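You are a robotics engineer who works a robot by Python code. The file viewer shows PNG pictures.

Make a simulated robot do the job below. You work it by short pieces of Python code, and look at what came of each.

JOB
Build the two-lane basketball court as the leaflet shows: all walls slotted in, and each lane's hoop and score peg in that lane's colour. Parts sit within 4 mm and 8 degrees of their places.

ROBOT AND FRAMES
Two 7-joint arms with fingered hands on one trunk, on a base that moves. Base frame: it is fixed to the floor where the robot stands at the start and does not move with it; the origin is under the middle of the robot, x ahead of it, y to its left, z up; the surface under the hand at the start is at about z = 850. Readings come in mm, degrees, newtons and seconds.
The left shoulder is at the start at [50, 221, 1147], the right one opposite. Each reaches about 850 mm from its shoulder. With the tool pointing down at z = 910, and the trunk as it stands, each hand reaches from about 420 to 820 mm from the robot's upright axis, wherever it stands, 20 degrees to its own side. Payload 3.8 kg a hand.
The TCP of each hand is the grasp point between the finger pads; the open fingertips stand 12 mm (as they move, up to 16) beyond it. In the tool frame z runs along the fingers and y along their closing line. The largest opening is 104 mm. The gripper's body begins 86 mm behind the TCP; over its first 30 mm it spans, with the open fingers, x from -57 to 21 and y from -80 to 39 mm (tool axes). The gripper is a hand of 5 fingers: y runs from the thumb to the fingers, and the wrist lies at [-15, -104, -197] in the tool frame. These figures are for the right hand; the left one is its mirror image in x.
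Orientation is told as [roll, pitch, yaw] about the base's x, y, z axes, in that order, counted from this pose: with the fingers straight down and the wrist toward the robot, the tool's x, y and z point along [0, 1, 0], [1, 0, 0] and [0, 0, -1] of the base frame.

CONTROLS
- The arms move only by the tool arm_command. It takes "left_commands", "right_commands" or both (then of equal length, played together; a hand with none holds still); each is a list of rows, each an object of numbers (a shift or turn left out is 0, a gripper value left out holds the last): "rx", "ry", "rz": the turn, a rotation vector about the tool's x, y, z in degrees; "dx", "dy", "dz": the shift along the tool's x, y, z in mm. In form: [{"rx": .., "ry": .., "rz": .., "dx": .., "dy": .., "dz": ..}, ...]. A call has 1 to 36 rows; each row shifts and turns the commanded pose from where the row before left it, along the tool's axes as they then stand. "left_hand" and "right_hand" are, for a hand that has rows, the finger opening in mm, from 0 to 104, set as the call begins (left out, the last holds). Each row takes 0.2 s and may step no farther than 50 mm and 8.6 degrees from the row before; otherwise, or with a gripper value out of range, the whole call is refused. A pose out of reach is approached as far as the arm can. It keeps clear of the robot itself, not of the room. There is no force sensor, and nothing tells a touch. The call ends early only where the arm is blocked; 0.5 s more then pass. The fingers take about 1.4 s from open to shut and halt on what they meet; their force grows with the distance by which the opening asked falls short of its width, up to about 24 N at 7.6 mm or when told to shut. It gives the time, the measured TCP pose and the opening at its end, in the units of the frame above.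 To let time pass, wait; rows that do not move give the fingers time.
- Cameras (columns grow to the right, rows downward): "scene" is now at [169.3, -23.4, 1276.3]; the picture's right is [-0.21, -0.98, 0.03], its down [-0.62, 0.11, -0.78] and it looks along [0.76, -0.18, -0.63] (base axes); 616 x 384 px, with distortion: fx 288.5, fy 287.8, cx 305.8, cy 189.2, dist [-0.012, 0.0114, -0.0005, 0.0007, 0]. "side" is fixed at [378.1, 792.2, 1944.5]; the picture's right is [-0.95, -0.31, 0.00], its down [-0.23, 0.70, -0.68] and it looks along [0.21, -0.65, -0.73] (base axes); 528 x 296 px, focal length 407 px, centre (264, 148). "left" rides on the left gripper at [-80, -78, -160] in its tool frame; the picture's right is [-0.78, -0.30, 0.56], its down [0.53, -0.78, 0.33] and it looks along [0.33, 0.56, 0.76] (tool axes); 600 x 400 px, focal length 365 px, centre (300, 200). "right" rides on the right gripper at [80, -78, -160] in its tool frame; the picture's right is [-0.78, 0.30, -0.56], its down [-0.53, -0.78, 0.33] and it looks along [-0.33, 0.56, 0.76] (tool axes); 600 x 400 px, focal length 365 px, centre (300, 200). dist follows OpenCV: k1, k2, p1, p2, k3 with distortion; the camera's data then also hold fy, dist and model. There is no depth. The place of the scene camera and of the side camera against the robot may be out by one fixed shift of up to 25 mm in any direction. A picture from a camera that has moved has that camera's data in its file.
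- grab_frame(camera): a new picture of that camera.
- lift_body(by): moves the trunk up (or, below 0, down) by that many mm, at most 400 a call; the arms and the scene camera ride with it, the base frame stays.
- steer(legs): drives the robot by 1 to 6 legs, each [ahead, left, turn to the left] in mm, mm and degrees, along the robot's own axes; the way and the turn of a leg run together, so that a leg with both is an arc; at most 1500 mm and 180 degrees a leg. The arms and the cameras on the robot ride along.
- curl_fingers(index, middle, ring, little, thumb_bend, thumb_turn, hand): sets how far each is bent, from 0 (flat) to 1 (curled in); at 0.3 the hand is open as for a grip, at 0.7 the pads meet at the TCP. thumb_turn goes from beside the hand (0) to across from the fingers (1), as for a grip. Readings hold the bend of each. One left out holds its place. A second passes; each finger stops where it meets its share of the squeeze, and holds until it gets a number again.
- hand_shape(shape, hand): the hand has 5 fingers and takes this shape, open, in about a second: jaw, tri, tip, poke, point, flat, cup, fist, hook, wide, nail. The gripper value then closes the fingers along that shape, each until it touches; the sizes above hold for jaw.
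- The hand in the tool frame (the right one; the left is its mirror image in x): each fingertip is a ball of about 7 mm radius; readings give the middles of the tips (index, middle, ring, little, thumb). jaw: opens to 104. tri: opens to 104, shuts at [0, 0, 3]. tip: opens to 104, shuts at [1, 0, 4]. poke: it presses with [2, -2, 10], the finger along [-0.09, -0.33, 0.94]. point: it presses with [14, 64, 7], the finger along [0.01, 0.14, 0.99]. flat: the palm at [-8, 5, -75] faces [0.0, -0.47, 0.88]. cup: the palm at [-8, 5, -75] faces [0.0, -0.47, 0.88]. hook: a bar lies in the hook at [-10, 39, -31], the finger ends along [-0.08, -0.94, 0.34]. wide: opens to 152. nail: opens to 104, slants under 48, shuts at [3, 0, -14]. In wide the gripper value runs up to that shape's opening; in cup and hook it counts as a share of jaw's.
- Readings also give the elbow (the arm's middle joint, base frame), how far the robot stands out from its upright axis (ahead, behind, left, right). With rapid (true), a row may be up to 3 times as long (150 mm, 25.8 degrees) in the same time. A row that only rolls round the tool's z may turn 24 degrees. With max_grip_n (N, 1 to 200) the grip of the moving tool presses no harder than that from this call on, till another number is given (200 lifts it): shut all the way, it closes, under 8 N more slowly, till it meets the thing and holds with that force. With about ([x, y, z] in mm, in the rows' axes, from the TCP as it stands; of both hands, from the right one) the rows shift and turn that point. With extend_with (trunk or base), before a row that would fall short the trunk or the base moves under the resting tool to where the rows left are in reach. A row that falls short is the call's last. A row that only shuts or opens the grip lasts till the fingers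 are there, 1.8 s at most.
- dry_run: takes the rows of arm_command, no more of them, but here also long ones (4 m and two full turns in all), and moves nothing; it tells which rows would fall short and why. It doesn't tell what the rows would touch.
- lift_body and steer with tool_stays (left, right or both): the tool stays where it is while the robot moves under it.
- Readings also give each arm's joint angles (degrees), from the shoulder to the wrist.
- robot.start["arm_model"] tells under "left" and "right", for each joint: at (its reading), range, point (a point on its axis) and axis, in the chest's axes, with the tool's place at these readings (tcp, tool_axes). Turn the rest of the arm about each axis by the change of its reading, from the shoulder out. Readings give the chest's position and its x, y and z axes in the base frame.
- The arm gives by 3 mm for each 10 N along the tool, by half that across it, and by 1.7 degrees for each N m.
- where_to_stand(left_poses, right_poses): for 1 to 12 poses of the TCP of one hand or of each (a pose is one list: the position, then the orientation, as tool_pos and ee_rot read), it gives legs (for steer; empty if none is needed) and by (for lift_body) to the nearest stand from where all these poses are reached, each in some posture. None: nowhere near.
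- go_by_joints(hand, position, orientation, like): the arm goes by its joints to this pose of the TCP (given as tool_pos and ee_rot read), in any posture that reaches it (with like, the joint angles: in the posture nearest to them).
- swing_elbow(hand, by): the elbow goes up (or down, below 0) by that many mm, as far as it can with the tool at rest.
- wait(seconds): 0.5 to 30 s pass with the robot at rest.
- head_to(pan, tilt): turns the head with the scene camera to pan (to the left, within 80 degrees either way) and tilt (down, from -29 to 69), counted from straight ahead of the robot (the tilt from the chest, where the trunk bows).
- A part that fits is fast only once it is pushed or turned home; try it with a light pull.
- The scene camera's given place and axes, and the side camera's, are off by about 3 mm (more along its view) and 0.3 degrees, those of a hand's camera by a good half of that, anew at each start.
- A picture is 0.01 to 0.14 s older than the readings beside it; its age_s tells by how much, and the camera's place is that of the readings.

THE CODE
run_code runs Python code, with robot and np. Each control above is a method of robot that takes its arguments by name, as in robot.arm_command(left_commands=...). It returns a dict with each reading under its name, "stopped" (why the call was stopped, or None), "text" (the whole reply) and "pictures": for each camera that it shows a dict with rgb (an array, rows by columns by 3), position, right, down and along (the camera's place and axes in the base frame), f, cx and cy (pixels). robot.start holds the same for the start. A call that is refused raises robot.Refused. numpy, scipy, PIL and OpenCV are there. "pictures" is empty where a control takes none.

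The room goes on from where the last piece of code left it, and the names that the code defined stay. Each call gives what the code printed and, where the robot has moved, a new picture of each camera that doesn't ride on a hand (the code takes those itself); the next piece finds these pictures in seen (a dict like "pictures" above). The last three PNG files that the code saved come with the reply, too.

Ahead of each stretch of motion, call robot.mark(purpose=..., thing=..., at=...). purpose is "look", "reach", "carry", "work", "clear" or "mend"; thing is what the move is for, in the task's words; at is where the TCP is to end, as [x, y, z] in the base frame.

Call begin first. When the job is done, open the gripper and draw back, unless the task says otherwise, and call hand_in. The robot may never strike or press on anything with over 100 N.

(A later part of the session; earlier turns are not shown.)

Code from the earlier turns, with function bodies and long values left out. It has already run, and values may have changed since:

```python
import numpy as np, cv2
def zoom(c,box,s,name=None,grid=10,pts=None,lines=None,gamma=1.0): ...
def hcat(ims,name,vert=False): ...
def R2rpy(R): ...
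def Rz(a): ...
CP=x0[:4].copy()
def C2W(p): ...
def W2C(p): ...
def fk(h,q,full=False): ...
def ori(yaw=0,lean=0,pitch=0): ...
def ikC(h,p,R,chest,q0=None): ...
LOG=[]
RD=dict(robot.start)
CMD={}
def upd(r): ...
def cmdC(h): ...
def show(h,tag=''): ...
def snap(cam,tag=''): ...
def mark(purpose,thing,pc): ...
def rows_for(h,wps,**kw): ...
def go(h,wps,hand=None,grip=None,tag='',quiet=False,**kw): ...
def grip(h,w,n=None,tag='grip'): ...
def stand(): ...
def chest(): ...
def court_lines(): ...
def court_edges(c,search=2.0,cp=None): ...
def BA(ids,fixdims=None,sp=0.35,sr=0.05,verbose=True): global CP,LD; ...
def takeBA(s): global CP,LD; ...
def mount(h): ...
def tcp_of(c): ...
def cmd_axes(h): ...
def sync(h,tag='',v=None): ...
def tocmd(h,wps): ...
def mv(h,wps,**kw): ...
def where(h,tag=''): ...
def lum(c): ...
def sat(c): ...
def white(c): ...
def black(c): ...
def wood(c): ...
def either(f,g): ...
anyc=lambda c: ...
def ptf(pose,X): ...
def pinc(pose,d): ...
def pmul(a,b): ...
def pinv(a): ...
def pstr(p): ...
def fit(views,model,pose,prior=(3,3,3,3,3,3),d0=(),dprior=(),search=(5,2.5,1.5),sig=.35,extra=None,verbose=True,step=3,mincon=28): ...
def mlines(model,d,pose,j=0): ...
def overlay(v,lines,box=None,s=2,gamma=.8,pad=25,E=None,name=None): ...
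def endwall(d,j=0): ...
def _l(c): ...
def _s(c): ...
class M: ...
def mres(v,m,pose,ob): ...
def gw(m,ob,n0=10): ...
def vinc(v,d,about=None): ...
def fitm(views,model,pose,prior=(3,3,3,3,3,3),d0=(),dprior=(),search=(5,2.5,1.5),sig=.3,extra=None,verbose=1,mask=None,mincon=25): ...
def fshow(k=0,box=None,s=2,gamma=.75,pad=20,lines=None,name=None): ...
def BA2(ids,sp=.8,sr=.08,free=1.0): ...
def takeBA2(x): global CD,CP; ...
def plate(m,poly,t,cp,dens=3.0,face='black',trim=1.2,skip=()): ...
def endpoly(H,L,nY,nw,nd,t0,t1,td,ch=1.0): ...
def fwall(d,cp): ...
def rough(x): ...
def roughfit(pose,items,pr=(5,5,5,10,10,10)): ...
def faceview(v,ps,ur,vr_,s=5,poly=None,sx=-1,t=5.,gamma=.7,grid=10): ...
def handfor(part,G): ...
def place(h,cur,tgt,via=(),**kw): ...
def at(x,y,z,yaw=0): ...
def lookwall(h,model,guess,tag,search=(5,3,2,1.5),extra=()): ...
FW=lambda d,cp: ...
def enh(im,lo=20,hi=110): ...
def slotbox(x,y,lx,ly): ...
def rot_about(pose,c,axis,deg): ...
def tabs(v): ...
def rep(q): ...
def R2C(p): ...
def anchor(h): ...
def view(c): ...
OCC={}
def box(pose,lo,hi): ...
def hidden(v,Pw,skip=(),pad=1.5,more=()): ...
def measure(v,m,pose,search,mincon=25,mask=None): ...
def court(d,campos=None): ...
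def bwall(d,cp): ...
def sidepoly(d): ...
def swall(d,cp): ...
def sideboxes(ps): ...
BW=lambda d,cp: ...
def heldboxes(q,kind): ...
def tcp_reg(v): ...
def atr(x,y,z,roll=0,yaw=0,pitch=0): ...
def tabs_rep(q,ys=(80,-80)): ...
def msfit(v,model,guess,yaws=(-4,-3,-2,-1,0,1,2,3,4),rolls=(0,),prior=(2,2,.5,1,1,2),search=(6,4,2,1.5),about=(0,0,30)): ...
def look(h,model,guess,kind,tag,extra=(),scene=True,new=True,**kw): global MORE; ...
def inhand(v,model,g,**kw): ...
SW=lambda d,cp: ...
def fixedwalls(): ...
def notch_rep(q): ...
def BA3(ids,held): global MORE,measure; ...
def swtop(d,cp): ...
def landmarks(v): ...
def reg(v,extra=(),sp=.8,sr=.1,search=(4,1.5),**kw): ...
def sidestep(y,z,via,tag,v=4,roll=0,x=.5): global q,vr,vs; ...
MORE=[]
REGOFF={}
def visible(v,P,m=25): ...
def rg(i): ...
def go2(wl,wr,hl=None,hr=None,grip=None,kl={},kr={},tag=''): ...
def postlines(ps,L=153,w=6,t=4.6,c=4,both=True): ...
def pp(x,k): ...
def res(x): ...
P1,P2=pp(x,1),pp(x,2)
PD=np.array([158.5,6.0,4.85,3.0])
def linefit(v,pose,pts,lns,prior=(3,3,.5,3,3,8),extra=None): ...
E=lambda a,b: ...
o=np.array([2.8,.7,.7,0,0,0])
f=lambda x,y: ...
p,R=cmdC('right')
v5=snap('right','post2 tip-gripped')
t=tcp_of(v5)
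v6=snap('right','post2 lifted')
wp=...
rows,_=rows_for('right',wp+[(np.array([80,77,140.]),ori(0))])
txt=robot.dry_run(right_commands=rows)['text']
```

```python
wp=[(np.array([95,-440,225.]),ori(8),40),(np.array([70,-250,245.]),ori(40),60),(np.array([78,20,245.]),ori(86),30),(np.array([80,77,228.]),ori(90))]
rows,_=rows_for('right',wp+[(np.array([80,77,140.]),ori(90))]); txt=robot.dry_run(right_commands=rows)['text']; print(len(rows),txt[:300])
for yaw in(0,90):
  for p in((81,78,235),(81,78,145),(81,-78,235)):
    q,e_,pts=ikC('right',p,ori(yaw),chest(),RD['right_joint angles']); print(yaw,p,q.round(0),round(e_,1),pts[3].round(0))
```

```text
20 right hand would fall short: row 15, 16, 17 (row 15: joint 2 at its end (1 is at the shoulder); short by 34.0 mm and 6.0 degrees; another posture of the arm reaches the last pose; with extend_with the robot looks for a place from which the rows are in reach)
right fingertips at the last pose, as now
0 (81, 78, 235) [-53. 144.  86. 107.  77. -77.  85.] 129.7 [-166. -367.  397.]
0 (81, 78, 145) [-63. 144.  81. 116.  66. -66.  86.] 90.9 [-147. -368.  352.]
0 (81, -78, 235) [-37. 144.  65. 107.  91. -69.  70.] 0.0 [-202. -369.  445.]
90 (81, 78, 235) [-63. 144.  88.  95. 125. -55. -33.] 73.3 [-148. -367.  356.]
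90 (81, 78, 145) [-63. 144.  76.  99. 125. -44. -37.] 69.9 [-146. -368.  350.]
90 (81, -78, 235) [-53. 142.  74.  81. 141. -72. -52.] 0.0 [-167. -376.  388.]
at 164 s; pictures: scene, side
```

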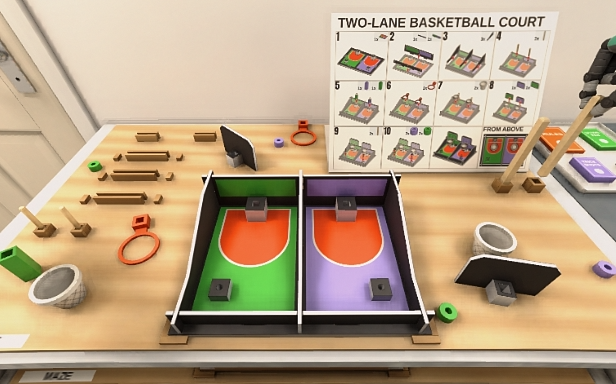

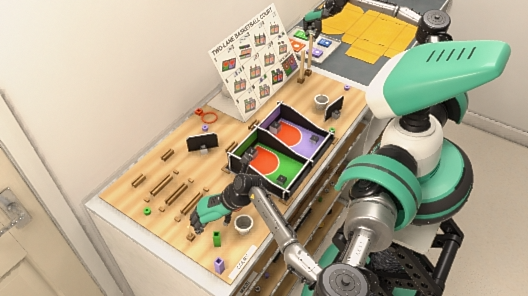

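```python
print(RD['right_joint angles'])
ok=[]
for X in(40,0,-40,-80):
  for Y in(-430,-350,-270):
    for yaw in(0,25):
        wp=[(np.array([X,Y,240.]),ori(yaw),60),(np.array([60,-20,245.]),ori(0),50),(np.array([80,77,228.]),ori(0))]
        rows,_=rows_for('right',wp+[(np.array([80,77,140.]),ori(0))]); txt=robot.dry_run(right_commands=rows)['text'].split('\n')[0]
        print(X,Y,yaw,len(rows),txt[:130])
```

```text
[-42.2, 111.5, 52.7, 79.5, 98.6, -56.0, 7.8]
40 -430 0 20 right hand would fall short: row 14, 15, 16, 17 (row 14: joint 2 at its end (1 is at the shoulder); short by 8.0 mm and 0.0 degree
40 -430 25 20 right hand would fall short: row 14, 15, 16, 17 (row 14: joint 2 at its end (1 is at the shoulder); short by 8.0 mm and 0.0 degree
40 -350 0 19 right hand would fall short: row 13, 14, 15, 16 (row 13: joint 2 at its end (1 is at the shoulder); short by 6.0 mm and 0.0 degree
40 -350 25 19 right hand would fall short: row 13, 14, 15, 16 (row 13: joint 2 at its end (1 is at the shoulder); short by 5.0 mm and 0.0 degree
40 -270 0 19 right hand would fall short: row 13, 14, 15, 16 (row 13: joint 2 at its end (1 is at the shoulder); short by 11.0 mm and 0.0 degre
40 -270 25 19 right hand would fall short: row 13, 14, 15, 16 (row 13: joint 2 at its end (1 is at the shoulder); short by 9.0 mm and 1.0 degree
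0 -430 0 21 right hand would fall short: row 15, 16, 17, 18 (row 15: joint 2 at its end (1 is at the shoulder); short by 10.0 mm and 0.0 degre
0 -430 25 21 right hand would fall short: row 15, 16, 17, 18 (row 15: joint 2 at its end (1 is at the shoulder); short by 9.0 mm and 0.0 degree
0 -350 0 20 right hand would fall short: row 14, 15, 16, 17 (row 14: joint 2 at its end (1 is at the shoulder); short by 9.0 mm and 0.0 degree
0 -350 25 20 right hand would fall short: row 14, 15, 16, 17 (row 14: joint 2 at its end (1 is at the shoulder); short by 8.0 mm and 1.0 degree
0 -270 0 19 right hand would fall short: row 13, 14, 15, 16 (row 13: joint 2 at its end (1 is at the shoulder); short by 4.0 mm and 0.0 degree
0 -270 25 19 right hand would fall short: row 14, 15, 16 (row 14: joint 2 at its end (1 is at the shoulder); short by 43.0 mm and 0.0 degrees; 
-40 -430 0 22 right hand would fall short: row 16, 17, 18, 19 (row 16: joint 2 at its end (1 is at the shoulder); short by 9.0 mm and 0.0 degree
-40 -430 25 22 right hand would fall short: row 16, 17, 18, 19 (row 16: joint 2 at its end (1 is at the shoulder); short by 8.0 mm and 0.0 degree
-40 -350 0 21 right hand would fall short: row 15, 16, 17, 18 (row 15: joint 2 at its end (1 is at the shoulder); short by 10.0 mm and 0.0 degre
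-40 -350 25 21 right hand would fall short: row 15, 16, 17, 18 (row 15: joint 2 at its end (1 is at the shoulder); short by 9.0 mm and 1.0 degree
-40 -270 0 20 right hand would fall short: row 14, 15, 16, 17 (row 14: joint 2 at its end (1 is at the shoulder); short by 7.0 mm and 0.0 degree
-40 -270 25 20 right hand would fall short: row 14, 15, 16, 17 (row 14: joint 2 at its end (1 is at the shoulder); short by 5.0 mm and 1.0 degree
-80 -430 0 23 right hand would fall short: row 17, 18, 19, 20 (row 17: joint 2 at its end (1 is at the shoulder); short by 8.0 mm and 0.0 degree
-80 -430 25 23 right hand would fall short: row 17, 18, 19, 20 (row 17: joint 2 at its end (1 is at the shoulder); short by 6.0 mm and 0.0 degree
-80 -350 0 22 right hand would fall short: row 16, 17, 18, 19 (row 16: joint 2 at its end (1 is at the shoulder); short by 10.0 mm and 0.0 degre
-80 -350 25 22 right hand would fall short: row 16, 17, 18, 19 (row 16: joint 2 at its end (1 is at the shoulder); short by 8.0 mm and 1.0 degree
-80 -270 0 21 right hand would fall short: row 15, 16, 17, 18 (row 15: joint 2 at its end (1 is at the shoulder); short by 6.0 mm and 0.0 degree
-80 -270 25 21 right hand would fall short: row 15, 16, 17, 18 (row 15: joint 2 at its end (1 is at the shoulder); short by 5.0 mm and 1.0 degree
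at 164 s; pictures: scene, side
```

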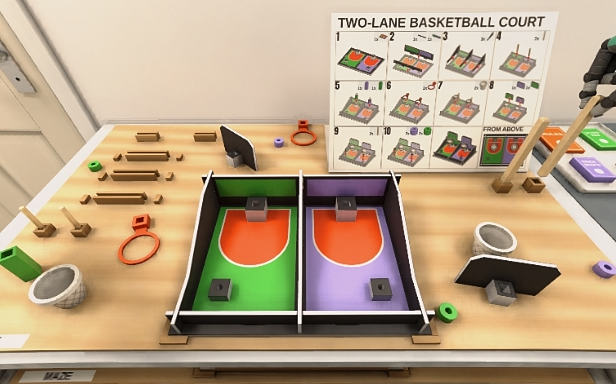

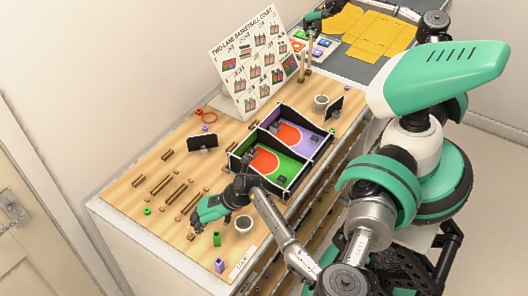

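```python
wp=[(np.array([95,-445,225.]),ori(0),40),(np.array([72,-250,243.]),ori(0),60),(np.array([78,-110,240.]),ori(0),20),(np.array([80,-79,222.]),ori(0))]
rows,_=rows_for('right',wp+[(np.array([80,-79,140.]),ori(0))]); txt=robot.dry_run(right_commands=rows)['text']; print(len(rows),txt[:200])
if txt.startswith('every row'):
    mark('carry','hoop post',(81,-78,222))
    go('right',wp,v=40,acc=.2,v0=.25,v1=.15)
    v7=snap('right','post2 over'); vs=snap('scene'); print(RD['right_fingertips'],W2C(RD['right_elbow']),RD['right_joint angles'],RD['left_joint angles'])
    hcat([zoom(v7,(0,0,600,400),1.7,None,0,gamma=.8),zoom(vs,(250,20,450,260),3,None,0,gamma=.8)],'a.png',True)
```

```text
16 every row is in reach
right fingertips at the last pose, as now bent (base frame): [[686.0, -257.0, 1007.0], [674.0, -265.0, 1070.0], [667.0, -279.0, 1077.0], [662.0, -290.0, 1081.0], [664.0, -253.0, 
 r at [ 79.  -78.  222.7] rpy [0.  0.  0.2] | meas-cmd [-1.   1.   0.7] [0.   0.   0.16] w 8.0 t 167.2 
[[1.4, 7.7, 4.0], [-9.3, -2.2, -59.4], [-24.9, -5.0, -66.4], [-36.6, -4.9, -69.3], [0.0, -13.7, 2.3]] [-199.42 -370.09  444.2 ] [-37.2, 143.4, 64.2, 109.1, 89.1, -67.8, 71.0] [60.0, 107.9, -50.2, 134.1, 65.7, -67.7, 68.5]
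at 167 s; pictures: scene, side, a.png
```

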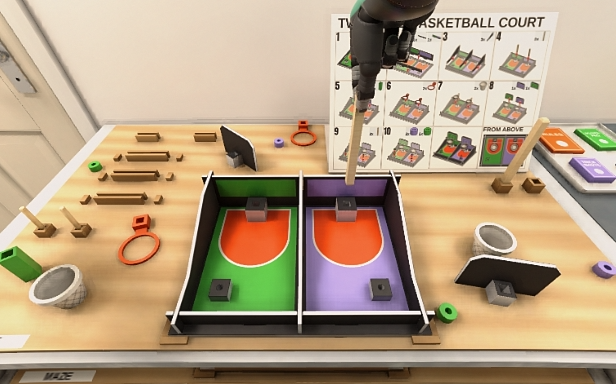

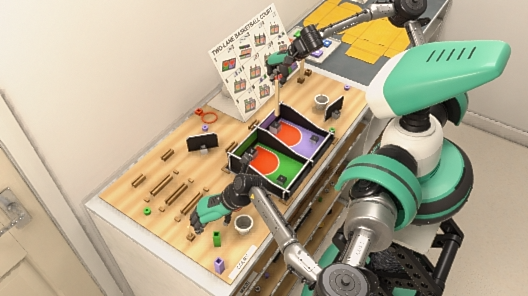

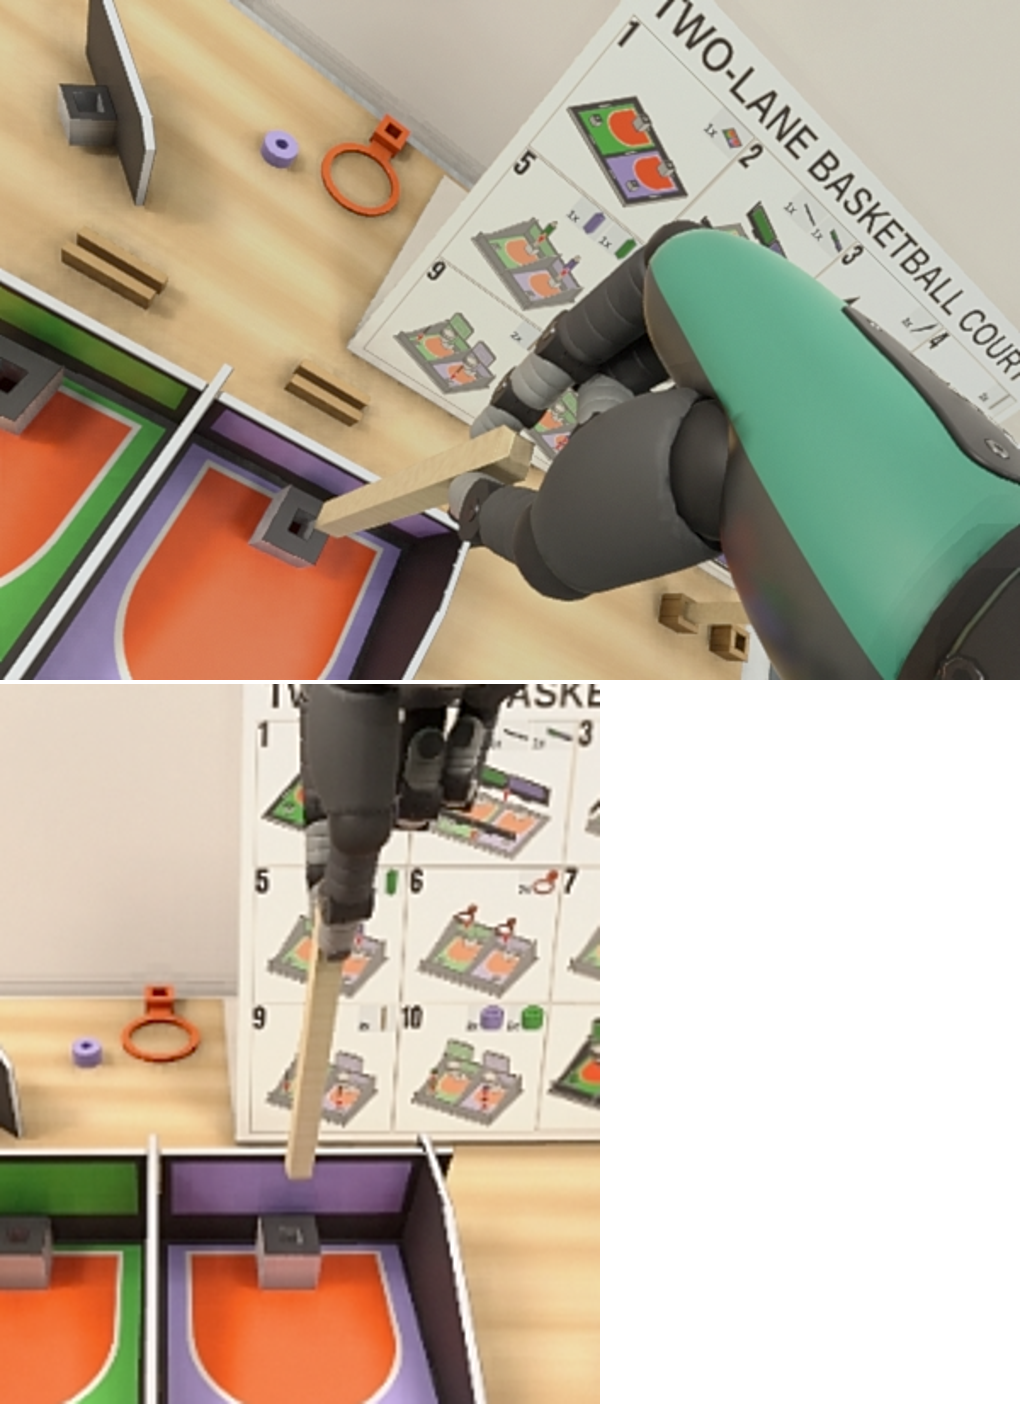

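```python
src='''
def loft(m,rings,cp,ci,co,dens=2.5,crease=None,skipz=None,w=1.5,trim=.6):
    """convex body from rings of corner points (each counter-clockwise seen from above); outline edges as seen from cp"""
    R_=[np.array(r,float) for r in rings]; n=len(R_[0]); cen=np.mean(np.concatenate(R_),0); F={}
    def vis(pts):
        nn=np.cross(pts[1]-pts[0],pts[2]-pts[1]); c=np.mean(pts,0); nn/=np.linalg.norm(nn)
        if nn@(c-cen)<0: nn=-nn
        return nn@(cp-c)/np.linalg.norm(cp-c)
    key=(len(R_),n,tuple(np.round(cp,3)))
    if key not in loft.V:
        for k in range(len(R_)-1):
            for i in range(n): F[k,i]=vis(np.array([R_[k][i],R_[k][(i+1)%n],R_[k+1][(i+1)%n],R_[k+1][i]]))
        for i in range(n): F[-1,i]=vis(R_[0]); F[len(R_)-1,i]=vis(R_[-1])
        loft.V[key]=(F,{})
    F,NN=loft.V[key]
    Ed=[(R_[k][i],R_[k][(i+1)%n],F[k-1,i],F[k,i]) for k in range(len(R_)) for i in range(n)]+[(R_[k][i],R_[k+1][i],F[k,(i-1)%n],F[k,i]) for k in range(len(R_)-1) for i in range(n)]
    for j,(a,b,f0,f1) in enumerate(Ed):
        l=np.linalg.norm(b-a); N=NN.setdefault(j,max(1,int(l/dens))); u=(b-a)/l; tr=min(trim,l/4)
        ins=cen-(a+b)/2; ins=ins-u*(ins@u); ins/=np.linalg.norm(ins)
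        if (f0>0)!=(f1>0): m.seg(a+u*tr,b-u*tr,N,ins,ci,co,w)
        elif crease and min(f0,f1)>.2 and NN.setdefault((j,'l'),l)>crease[1]: m.seg(a+u*tr,b-u*tr,N,ins+[1e-3,0,0],crease[0],crease[0],w)
loft.V={}
def sq(h,z,hy=None):
    hy=h if hy is None else hy
    return [(-h,-hy,z),(h,-hy,z),(h,hy,z),(-h,hy,z)]
def postm(d,cp):
    L,w,t,c,t0,c0=d; m=M(); loft(m,[sq(t0,0),sq(w,c0),sq(w,L-c),sq(t,L)],cp,'wood','nwood',crease=('wood',30)); return m.done()
def sqlines(ps,rings):
    out=[[ptf(ps,p) for p in list(r)+[r[0]]] for r in rings]
    return out+[[ptf(ps,r[i]) for r in rings] for i in range(len(rings[0]))]
def postl(ps,d=None):
    L,w,t,c,t0,c0=PD if d is None else d; return sqlines(ps,[sq(t0,0),sq(w,c0),sq(w,L-c),sq(t,L)])
def sockl(sg): return [[np.array(p)+[81.05,78*sg,0] for p in sq(h,30)+sq(h,30)[:1]] for h in(6.6,15.55)]
def handboxes(t,h='right',shape='tip'):
    s=1 if h=='right' else -1
    return [box(t,(-10,-24,-16),(10,-5,12)),box(t,(-14,-60,-90),(14,-14,-5)),box(t,(-10,5,-30),(12,24,12)),box(t,(min(-58*s,24*s),-60,-200),(max(-58*s,24*s),50,-30))]
'''
open('libD.py','w').write(src); exec(src)
PD=np.array([158.5,6.,4.2,4.,4.2,4.])
REGOFF['right']=np.array([2.8,.7,.7,0,0,0]); REGOFF['scene']=np.array([2.9,3.05,0,0,0,0])
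t=tcp_of(v7); g=(t[0]+REGOFF['right'][:3]+[-2,.7,-143.5],np.eye(3))
MORE[:]=[box(g,(-8,-8,-2),(8,8,160))]+handboxes(t)
w7=reg(v7,sp=1.2,sr=.12,search=(6,3,1.5)); ws=reg(vs,sp=1.0,sr=.15,search=(6,3,1.5)); print(w7['position']-v7['position'])
q,d=fitm([w7,ws],postm,g,prior=(3,3,1.5,2,2,5),d0=PD,dprior=(1.5,.15,.6,1,1,1.5),search=(8,4,2,1.5),verbose=2,mincon=14)
hcat([fshow(0,box=(140,235,330,345),s=5,lines=sockl(-1)),zoom(w7,(165,285,215,325),12,None,0,gamma=.8)],'a.png',True)
```

```text
reg #141 right [-1.03 -0.37 -0.05 -0.01  0.05 -0.04] sd [1.02 0.66 0.37 0.1  0.15 0.05] n [124] rms 0.08
reg #142 scene [3.22 2.71 0.21 0.02 0.05 0.1 ] sd [0.76 0.82 0.53 0.09 0.1  0.07] n [269] rms 0.19
[1.77 0.33 0.65]
fit [ 75.86 -75.98  81.72] [0.32 1.19 2.5 ] d [158.32   6.1    4.2    4.08   3.4    3.64] sd [0.2  0.19 1.16 0.17 0.17 0.43 1.21 0.04 0.6  0.92 1.16 1.07] n [138, 27]
  #141 0:4/-0.1 1:4/0.1 2:2/0.1 3:4/-0.0 4:40/-0.1 5:31/0.0 6:53/-0.0
  #142 0:2/0.0 1:4/-0.2 4:2/0.0 5:2/0.0 6:13/-0.0 7:4/-0.0
at 167 s; pictures: a.png
```

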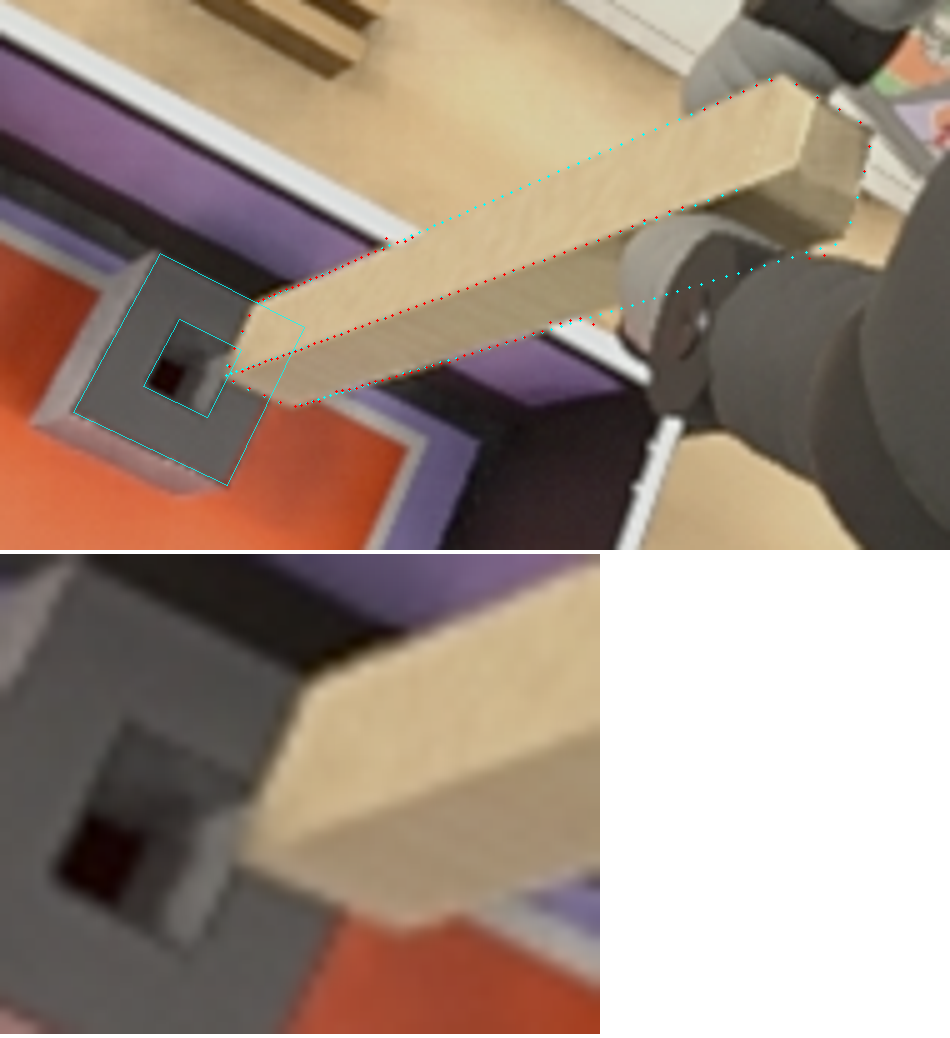

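```python
PD=np.array([158.5,6.08,4.2,4.,4.2,4.])
q=fitm([w7,ws],lambda d,cp:postm(PD,cp),q,prior=(3,3,1.5,2,2,5),search=(2,1.5),mincon=14)
GP=pmul(pinv(tcp_reg(w7)),q); print('post in hand',pstr(GP))
def lookpost(tag,guess=None,sg=-1,show=True,h='right'):
    v=snap(h,tag); s_=snap('scene',tag); t=tcp_of(v); t=(t[0]+REGOFF[h][:3],t[1]); g=pmul(t,GP) if guess is None else guess
    MORE[:]=[box(g,(-8,-8,-2),(8,8,160))]+handboxes(t)
    w=reg(v,sp=1.2,sr=.12,search=(6,3,1.5)); ws=reg(s_,sp=1.0,sr=.15,search=(6,3,1.5),verbose=False)
    g=pmul(tcp_reg(w),GP) if guess is None else guess
    q=fitm([w,ws],lambda d,cp:postm(PD,cp),g,prior=(2,2,1,1.5,1.5,3),search=(5,2.5,1.5),mincon=14)
    print('in hand',pstr(pmul(pinv(tcp_reg(w)),q)))
    if show: fshow(0,box=(140,235,330,345),s=5,lines=sockl(sg),name='a.png')
    lookpost.v=(w,ws); return q
place('right',q,at(81.05,-78,34),via=[at(81.05,-78,50)],v=20)
q=lookpost('post2 near')
```

```text
fit [ 75.73 -75.86  82.07] [0.05 0.97 2.62]  sd [0.15 0.15 0.52 0.1  0.09 0.47] n [137, 25]
post in hand [  1.97  -4.64 140.5 ] [180.    -0.83  87.55]
 r at [ 83.5 -81.6 174. ] rpy [ 0.  -1.  -2.4] | meas-cmd [ 0.7 -0.4  0. ] [ 0.01 -0.03  0.18] w 8.0 t 168.7 
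reg #143 right [-2.6  -0.03 -0.   -0.02  0.03 -0.04] sd [0.78 0.59 0.39 0.1  0.13 0.05] n [96] rms 0.11
fit [ 81.16 -79.18  33.96] [ 0.08 -0.01  0.05]  sd [0.13 0.13 0.4  0.12 0.09 0.47] n [146, 58]
in hand [  1.62  -4.67 140.58] [-179.97   -0.98   87.5 ]
at 169 s; pictures: scene, side, a.png
```

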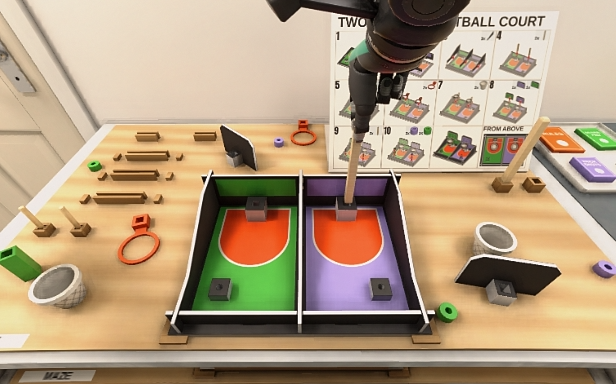

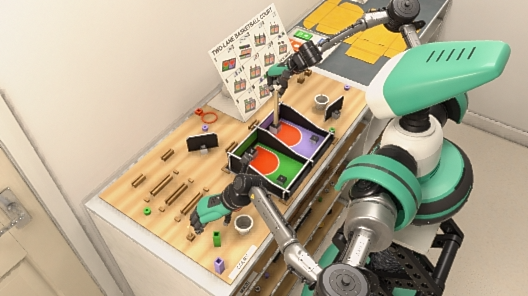

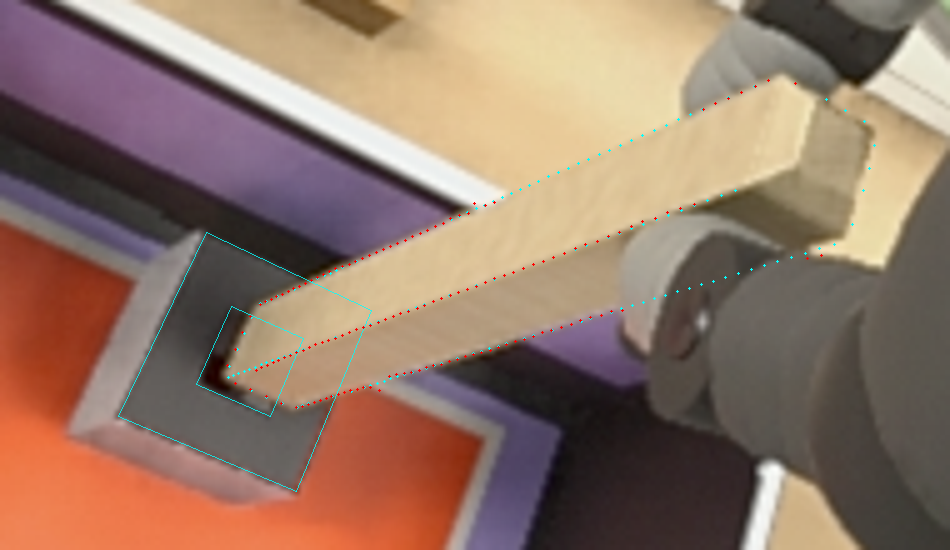

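```python
mark('carry','hoop post',(83,-80,140))
place('right',q,at(81.05,-78,21),via=[at(81.05,-78,32)],v=6,blend=1,v0=.4,v1=.6)
q=lookpost('post2 in')
```

```text
r at [ 81.5 -77.3 161.7] rpy [ 0.  -1.  -2.4] | meas-cmd [-1.2  2.5  0.7] [ 0.09 -0.04  0.23] w 8.0 t 169.8 
reg #145 right [-1.67 -0.1  -0.71 -0.02  0.04 -0.01] sd [0.85 0.58 0.51 0.1  0.14 0.05] n [88] rms 0.12
fit [ 80.84 -77.47  21.32] [-0.06  0.02  0.3 ]  sd [0.27 0.25 0.73 0.22 0.22 0.49] n [140, 58]
in hand [  1.24  -4.71 140.57] [179.9   -1.05  87.23]
at 170 s; pictures: scene, side, a.png
```

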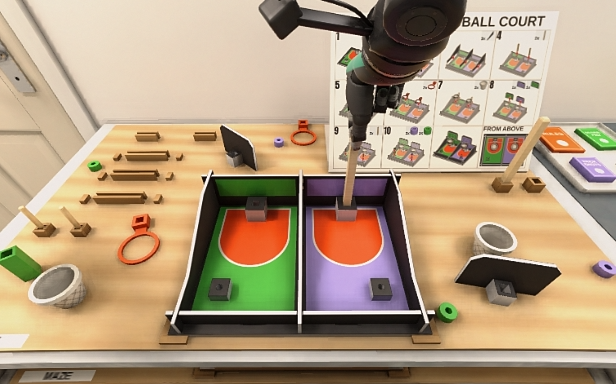

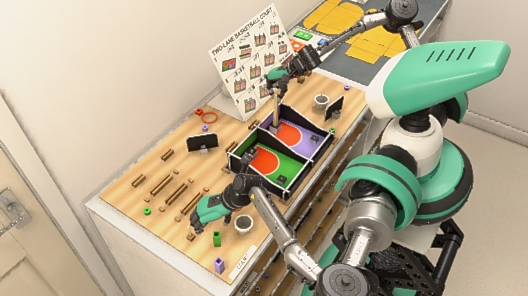

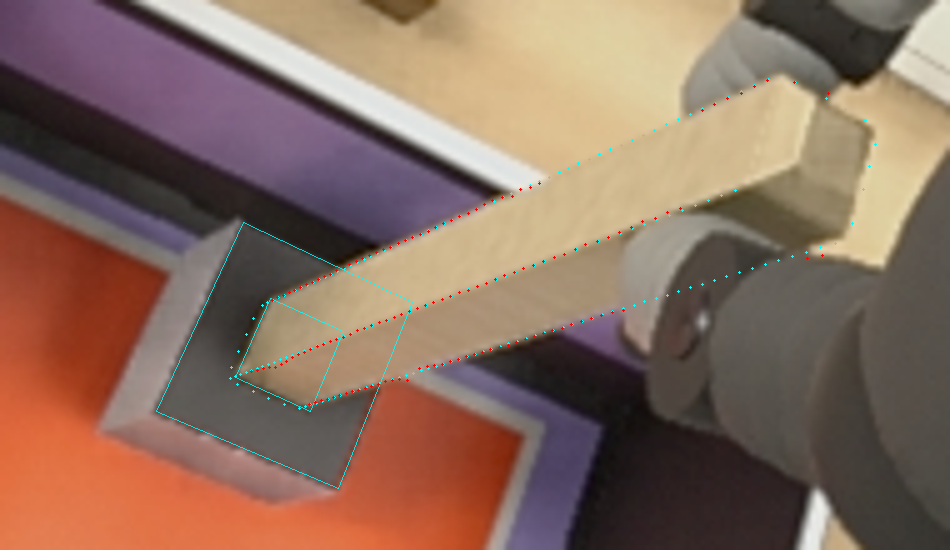

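```python
mark('work','hoop post',(83,-80,138))
place('right',q,at(81.05,-78,-2.5),v=8,v0=.5,v1=.3)
q=lookpost('post2 home'); print(RD['right_fingertips'])
```

```text
r at [ 82.  -77.7 141.3] rpy [ 0.2 -1.2 -2.9] | meas-cmd [-0.8  2.8  4.1] [ 0.22 -0.23  0.03] w 7.9 t 171.1 
reg #147 right [-2.23 -0.37  0.82 -0.02  0.02 -0.08] sd [0.71 0.55 0.54 0.1  0.12 0.06] n [92] rms 0.14
fit [ 80.76 -77.68   0.47] [-0.17  0.18 -0.53]  sd [0.37 0.35 0.77 0.28 0.28 0.48] n [115, 51]
in hand [  1.09  -4.97 140.42] [179.86  -1.32  87.64]
[[1.4, 7.7, 4.0], [-9.3, -2.2, -59.4], [-24.9, -5.0, -66.4], [-36.6, -4.9, -69.3], [0.7, -13.5, 2.8]]
at 171 s; pictures: scene, side, a.png
```

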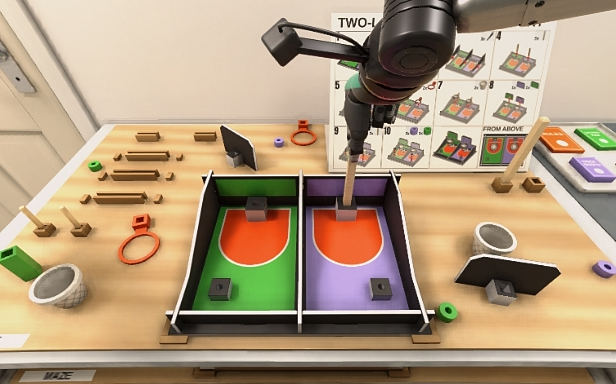

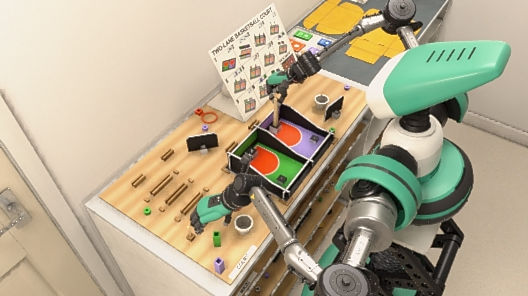

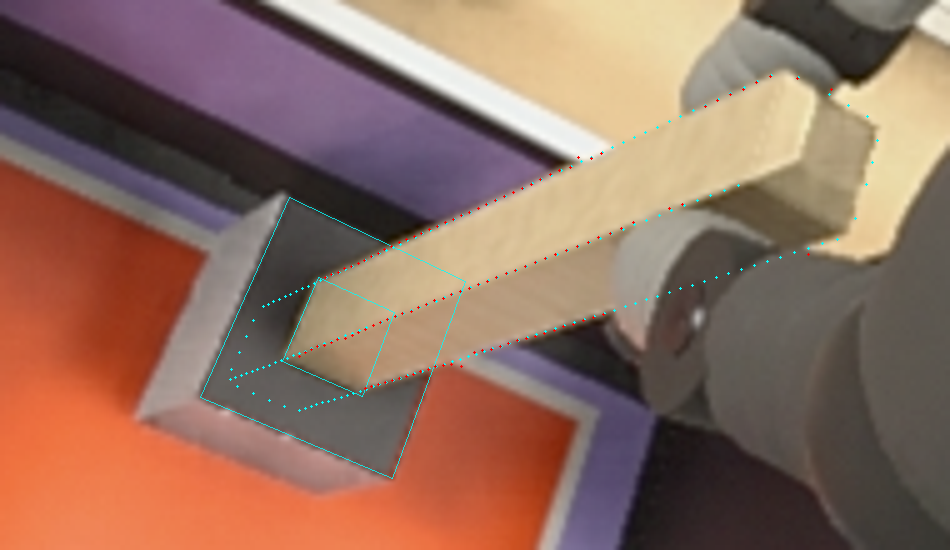

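```python
p,R=cmdC('right'); home=(p,R)
mark('work','hoop post',p+[0,0,7])
go('right',[(p+[0,0,7],R)],v=5,v0=.6,v1=.6)
q=lookpost('post2 pull',show=False); print(RD['right_fingertips'])
```

```text
r at [ 81.2 -80.4 144.7] rpy [ 0.1 -1.  -2.9] | meas-cmd [-1.7  0.1  0.5] [ 0.13 -0.03  0.03] w 7.8 t 172.0 
reg #149 right [-0.83 -0.9  -0.36 -0.02  0.03 -0.09] sd [0.76 0.63 0.87 0.12 0.13 0.06] n [80] rms 0.12
fit [ 81.14 -77.83   4.14] [-0.08  0.01 -1.02]  sd [0.33 0.32 0.74 0.26 0.25 0.47] n [118, 54]
in hand [  1.78  -4.69 140.37] [179.91  -0.96  88.06]
[[1.4, 7.7, 4.0], [-9.3, -2.2, -59.4], [-24.9, -5.0, -66.4], [-36.6, -4.9, -69.3], [0.7, -13.5, 2.8]]
at 172 s; pictures: scene, side
```

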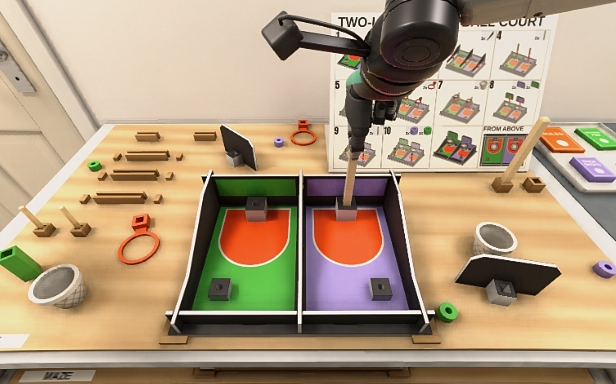

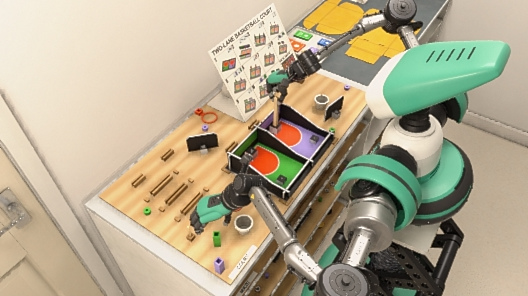

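```python
mark('work','hoop post',(83,-80,138))
place('right',q,at(81.05,-78,-5.5),v=6,v0=.6,v1=.4)
q=lookpost('post2 home2',show=False); print(RD['right_fingertips'])
```

```text
r at [ 81.6 -80.9 135.9] rpy [ 0.1 -1.1 -2.1] | meas-cmd [-1.2 -0.1  1.3] [ 0.04 -0.12 -0.19] w 9.4 t 173.0 
reg #151 right [-0.66  0.35  0.15 -0.01  0.03 -0.03] sd [0.73 0.55 0.95 0.1  0.12 0.06] n [81] rms 0.12
fit [ 81.06 -78.06  -0.08] [-0.38  0.67  0.38]  sd [0.42 0.36 0.9  0.28 0.32 0.47] n [114, 54]
in hand [  0.93  -5.32 135.68] [179.55  -1.7   87.52]
[[1.4, 7.7, 4.0], [-9.3, -2.2, -59.4], [-24.9, -5.0, -66.4], [-36.6, -4.9, -69.3], [1.4, -13.4, 2.3]]
at 173 s; pictures: scene, side
```

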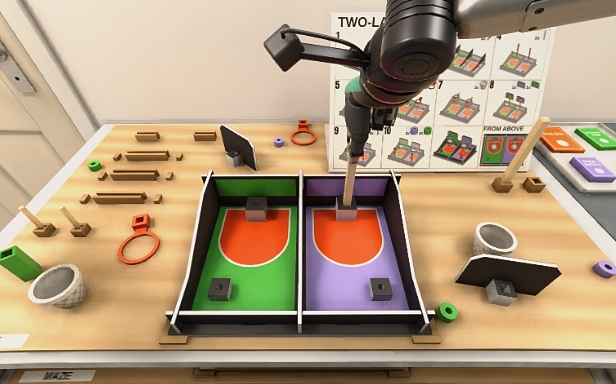

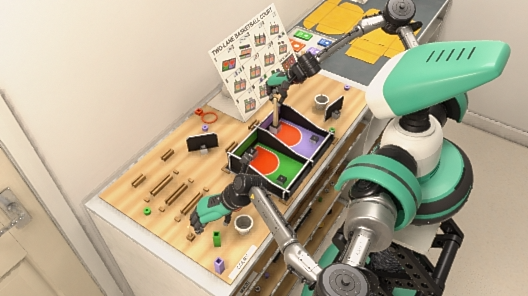

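```python
p,R=cmdC('right')
mark('clear','hoop post',p+[0,0,70])
grip('right',34)
go('right',[(p+[0,0,35],R,15),(p+[0,-25,75],ori(0))],v=30,v1=.5)
OCC['ppost']=(len(LOG),[box(at(81.05,-78,0),(-7,-7,30),(7,7,159))]); MORE[:]=[]
def jpath(h,qa,qb,n=11):
    pc,Rc=chest(); out=[]
    for u in np.linspace(0,1,n):
        q=np.array(qa)*(1-u)+u*np.array(qb); P_,Rt,pts,ax=fk(h,q,True); out.append((Rc@P_+pc,Rc@Rt,pts@Rc.T+pc,q))
    return out
qa=RD['right_joint angles']; print(qa)
for q0 in([60,45,-20,80,60,-90,10],[90,55,-50,80,80,-80,10],[125,65,-100,80,95,-60,10]):
    qb,e_,pts=ikC('right',(155,-394.4,190),ori(0),chest(),q0); print('END',qb.round(0),round(e_,1),pts[3].round(0))
    for P_,R_,pts,q in jpath('right',qa,qb,9): print('   ',P_.round(0),R2rpy(R_).round(0),'elbow',pts[3].round(0))
```

```text
grip r at [ 83.  -81.5 135.4] rpy [ 0.1 -1.1 -2.1] | meas-cmd [ 0.2 -0.6  0.8] [ 0.04 -0.12 -0.19] w 34.0 t 174.6 
   tips [[-0.2, 23.4, 3.9], [-8.3, -3.6, -47.9], [-24.2, -8.5, -56.7], [-37.3, -8.1, -62.9], [-0.2, -25.1, 2.9]] [0.57, 0.93, 0.96, 0.97, 0.58, 1.0]
 r at [  81.2 -106.2  208.8] rpy [ 0.1 -0.2 -0. ] | meas-cmd [-1.6 -0.3 -0.8] [ 0.1  -0.2  -0.04] w 34.0 t 176.0 
[-40.1, 137.9, 65.3, 111.3, 85.3, -68.7, 69.4]
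END [ 70.  58. -30.  87.  61. -87.  13.] 0.0 [-227. -458.  218.]
    [  82. -106.  210.] [ 0. -0. -0.] elbow [-204. -395.  422.]
    [ 112. -241.  266.] [ -4.  -7. -11.] elbow [-261. -435.  428.]
    [ 103. -366.  302.] [ -4. -11. -21.] elbow [-313. -468.  411.]
    [  77. -463.  304.] [ -2. -11. -28.] elbow [-350. -493.  375.]
    [  56. -523.  276.] [  1.  -8. -31.] elbow [-365. -507.  327.]
    [  55. -541.  234.] [  4.  -4. -30.] elbow [-357. -511.  278.]
    [  77. -519.  196.] [  5.  -1. -23.] elbow [-327. -504.  238.]
    [ 115. -467.  179.] [  4.   0. -13.] elbow [-281. -486.  216.]
    [ 155. -394.  190.] [ 0. -0.  0.] elbow [-227. -458.  218.]
END [ 85.  66. -53.  87.  72. -78.  17.] 0.0 [-246. -475.  259.]
    [  82. -106.  210.] [ 0. -0. -0.] elbow [-204. -395.  422.]
    [ 111. -243.  262.] [ -4.  -6. -12.] elbow [-263. -432.  434.]
    [ 101. -368.  295.] [ -4. -10. -22.] elbow [-318. -464.  421.]
    [  74. -464.  295.] [ -1.  -9. -29.] elbow [-357. -488.  388.]
    [  55. -519.  266.] [  3.  -6. -32.] elbow [-375. -504.  343.]
    [  57. -532.  224.] [  6.  -2. -29.] elbow [-367. -511.  298.]
    [  81. -507.  190.] [  8.   0. -22.] elbow [-338. -508.  264.]
    [ 118. -456.  177.] [  6.   1. -12.] elbow [-294. -496.  249.]
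    [ 155. -394.  190.] [ 0. -0.  0.] elbow [-246. -475.  259.]
END [112.  69. -89.  87.  83. -69.  19.] 0.0 [-261. -482.  307.]
    [  82. -106.  210.] [ 0. -0. -0.] elbow [-204. -395.  422.]
    [ 109. -256.  261.] [ -4.  -6. -13.] elbow [-271. -432.  441.]
    [  93. -389.  291.] [ -2.  -9. -25.] elbow [-333. -463.  429.]
    [  61. -484.  282.] [  3.  -7. -32.] elbow [-376. -488.  392.]
    [  45. -528.  243.] [  8.  -3. -34.] elbow [-391. -504.  344.]
    [  56. -523.  198.] [ 12.   0. -30.] elbow [-378. -511.  301.]
    [  88. -484.  169.] [ 13.   2. -21.] elbow [-343. -509.  275.]
    [ 125. -433.  167.] [  9.   1. -10.] elbow [-298. -499.  277.]
    [ 155. -394.  190.] [-0. -0. -0.] elbow [-261. -482.  307.]
at 176 s; pictures: scene, side
```

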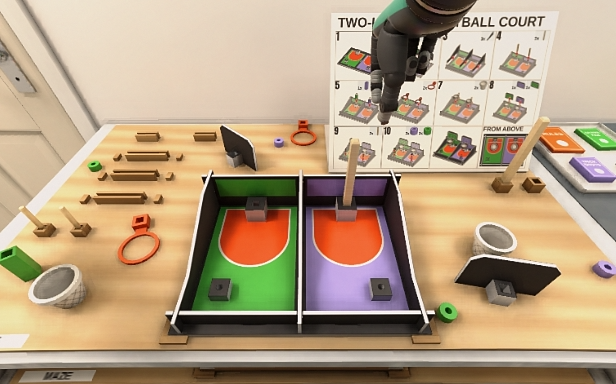

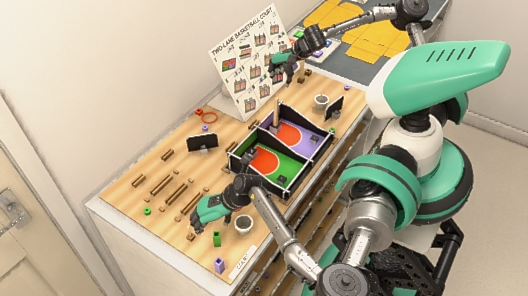

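```python
def byjoints(h,p,R,like):
    r=upd(robot.go_by_joints(hand=h,position=[float(x) for x in C2W(np.array(p,float))],orientation=[float(x) for x in R2rpy(Rz(CP[3])@R)],like=[float(x) for x in like]))
    CMD[h]=(C2W(np.array(p,float)),Rz(CP[3])@R); print(r['stopped'],RD[h+'_joint angles'],W2C(RD[h+'_elbow']).round(0)); show(h); return r
mark('reach','hoop post',(155,-395,192))
byjoints('right',(155,-395.5,192),ori(0),[74,60,-36,87,64,-85,14])
anchor('right'); print(cmdC('right')[0],R2rpy(cmdC('right')[1]))
v8=snap('right','post1 hover'); vs=snap('scene')
zoom(vinc(v8,o),(140,240,320,350),5,'a.png',10,gamma=.8,lines=postl(P1))
```

```text
None [72.3, 59.4, -34.3, 86.8, 63.4, -85.6, 13.7] [-233. -463.  228.]
 r at [ 156.6 -394.6  192.7] rpy [0.1 0.1 0.1] | meas-cmd [1.6 0.9 0.7] [0.1  0.1  0.06] w 34.0 t 180.4 
anchor r at [ 156.6 -394.6  192.7] rpy [0.1 0.1 0.1] | meas-cmd [1.3 0.9 0.3] [0.1  0.1  0.06] w 34.0 t 180.4 
[ 155.27 -395.47  192.4 ] [ 0.  0. -0.]
at 180 s; pictures: scene, side, a.png
```

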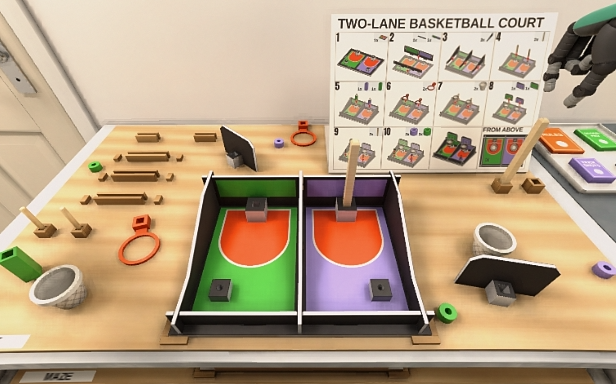

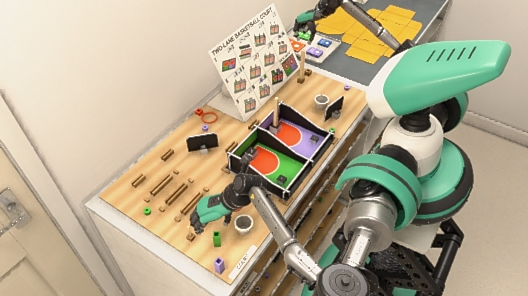

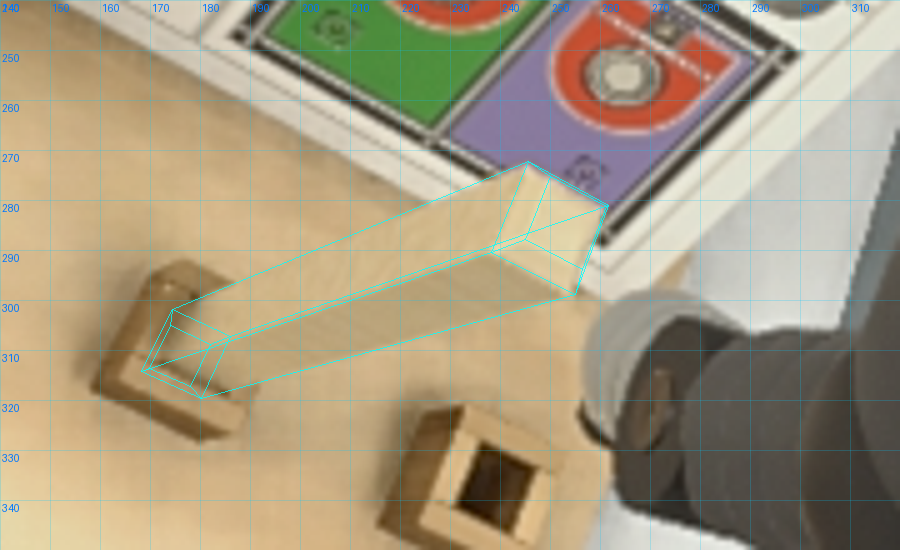

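```python
t=tcp_of(v8); t=(t[0]+o[:3],t[1]); e=t[0]-cmdC('right')[0]; print(e)
tg=np.array([157.4+1.2,-394.6-1.0,132.])
mark('reach','hoop post',tg)
go('right',[(tg-e+[0,0,30],ori(0),10),(tg-e,ori(0))],v=26)
grip('right',0,8)
v9=snap('right','post1 gripped')
p,R=cmdC('right')
wp=[(p+[0,0,38],ori(0),12),(np.array([90,-340,232.]),ori(0),40),(np.array([22,-150,243.]),ori(0),50),(np.array([25,0,243.]),ori(0),40),(np.array([80,74,238.]),ori(0),8),(np.array([82,76,222.]),ori(0))]
rows,_=rows_for('right',wp+[(np.array([82,76,135.]),ori(0))]); print(len(rows),robot.dry_run(right_commands=rows)['text'][:200])
zoom(vinc(v9,o),(160,220,340,330),5,'a.png',10,gamma=.7,lines=postl(P1))
```

```text
[ 3.07  1.25 -0.79]
 r at [ 156.3 -396.5  132.8] rpy [0.1 0.1 0.1] | meas-cmd [0.8 0.3 0. ] [0.1  0.1  0.06] w 34.0 t 181.8 
grip r at [ 156.3 -396.5  132.8] rpy [0.1 0.1 0.1] | meas-cmd [0.8 0.3 0. ] [0.1  0.1  0.06] w 8.6 t 183.3 
   tips [[0.8, 12.6, 3.8], [-7.8, -2.6, -49.2], [-24.9, -7.4, -57.0], [-36.5, -8.5, -63.1], [-0.4, -9.9, 2.7]] [0.65, 0.94, 0.96, 0.97, 0.68, 1.0]
19 every row is in reach
right fingertips at the last pose, as now bent (base frame): [[734.0, -110.0, 1002.0], [716.0, -114.0, 1055.0], [708.0, -129.0, 1063.0], [704.0, -140.0, 1070.0], [712.0, -104.0,
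at 183 s; pictures: scene, side, a.png
```

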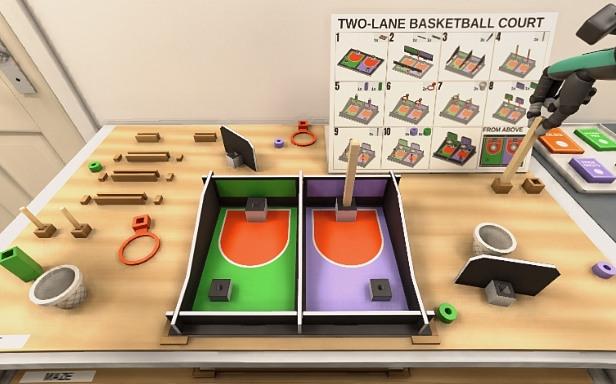

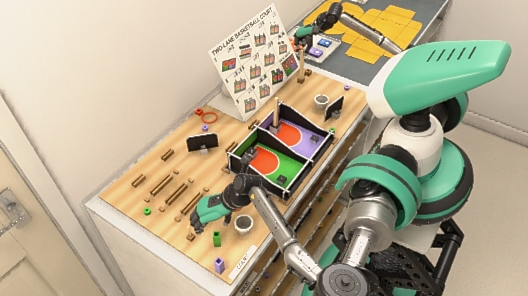

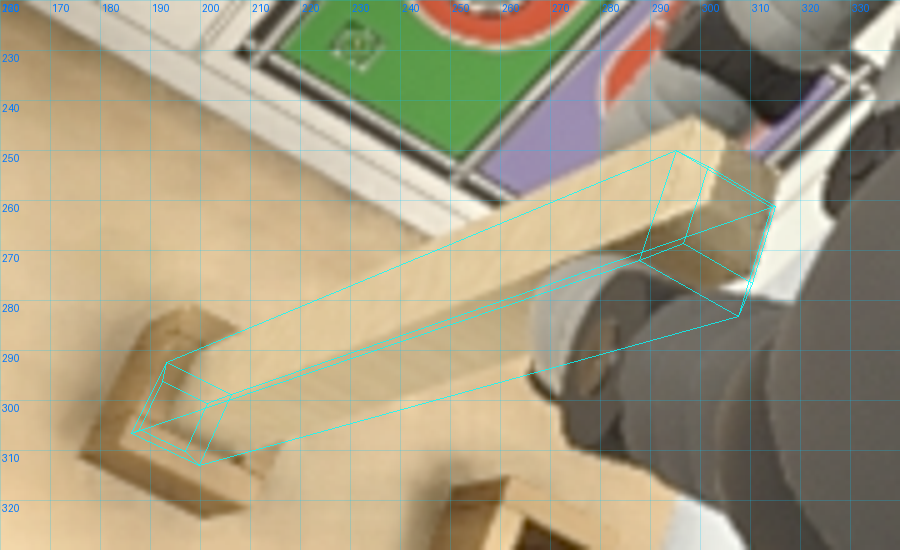

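```python
mark('carry','hoop post',(82,76,222))
go('right',wp,v=40,v0=.15,acc=.13,v1=.2)
t=tcp_of(snap('right')); g=(t[0]+o[:3]+[1.5,1,-142],np.eye(3))
v=snap('right','post1 over'); s_=snap('scene'); MORE[:]=[box(g,(-12,-12,-2),(12,12,160))]+handboxes((t[0]+o[:3],t[1]))
w=reg(v,sp=1.2,sr=.12,search=(6,3,1.5)); ws=reg(s_,sp=1.0,sr=.15,search=(6,3,1.5))
q=fitm([w,ws],lambda d,cp:postm(PD,cp),g,prior=(3,3,1.5,2,2,5),search=(10,5,2.5,1.5),mincon=14,verbose=2)
GP=pmul(pinv(tcp_reg(w)),q); print('post in hand',pstr(GP),RD['right_joint angles'],W2C(RD['right_elbow']).round(0))
fshow(0,box=(140,235,330,345),s=5,lines=sockl(1),name='a.png')
```

```text
r at [ 80.8  75.9 221.2] rpy [0.1 0.2 0.1] | meas-cmd [-1.2 -0.1 -0.8] [0.1  0.2  0.06] w 10.3 t 188.0 
reg #157 right [-1.15 -0.46  0.83 -0.24  0.04 -0.07] sd [0.93 1.32 0.59 0.2  0.13 0.07] n [89] rms 0.10
reg #158 scene [3.27 2.75 0.24 0.   0.07 0.11] sd [0.8  0.84 0.55 0.09 0.1  0.07] n [249] rms 0.22
fit [77.51 77.72 80.95] [0.08 2.95 1.47]  sd [0.11 0.11 0.3  0.08 0.08 0.47] n [133, 40]
  #157 0:4/-0.2 1:4/-0.0 2:3/0.2 3:3/0.0 4:35/-0.0 5:27/-0.0 6:56/0.1 8:1/-0.5
  #158 0:3/0.3 1:4/-0.3 4:1/-0.0 5:1/0.1 6:3/-0.0 7:27/-0.0 8:1/-0.3
post in hand [  1.68  -5.18 140.75] [-179.92   -2.72   88.54] [107.1, 10.9, -76.3, 89.8, 62.6, -96.8, 73.7] [-100. -248.  328.]
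at 188 s; pictures: scene, side, a.png
```

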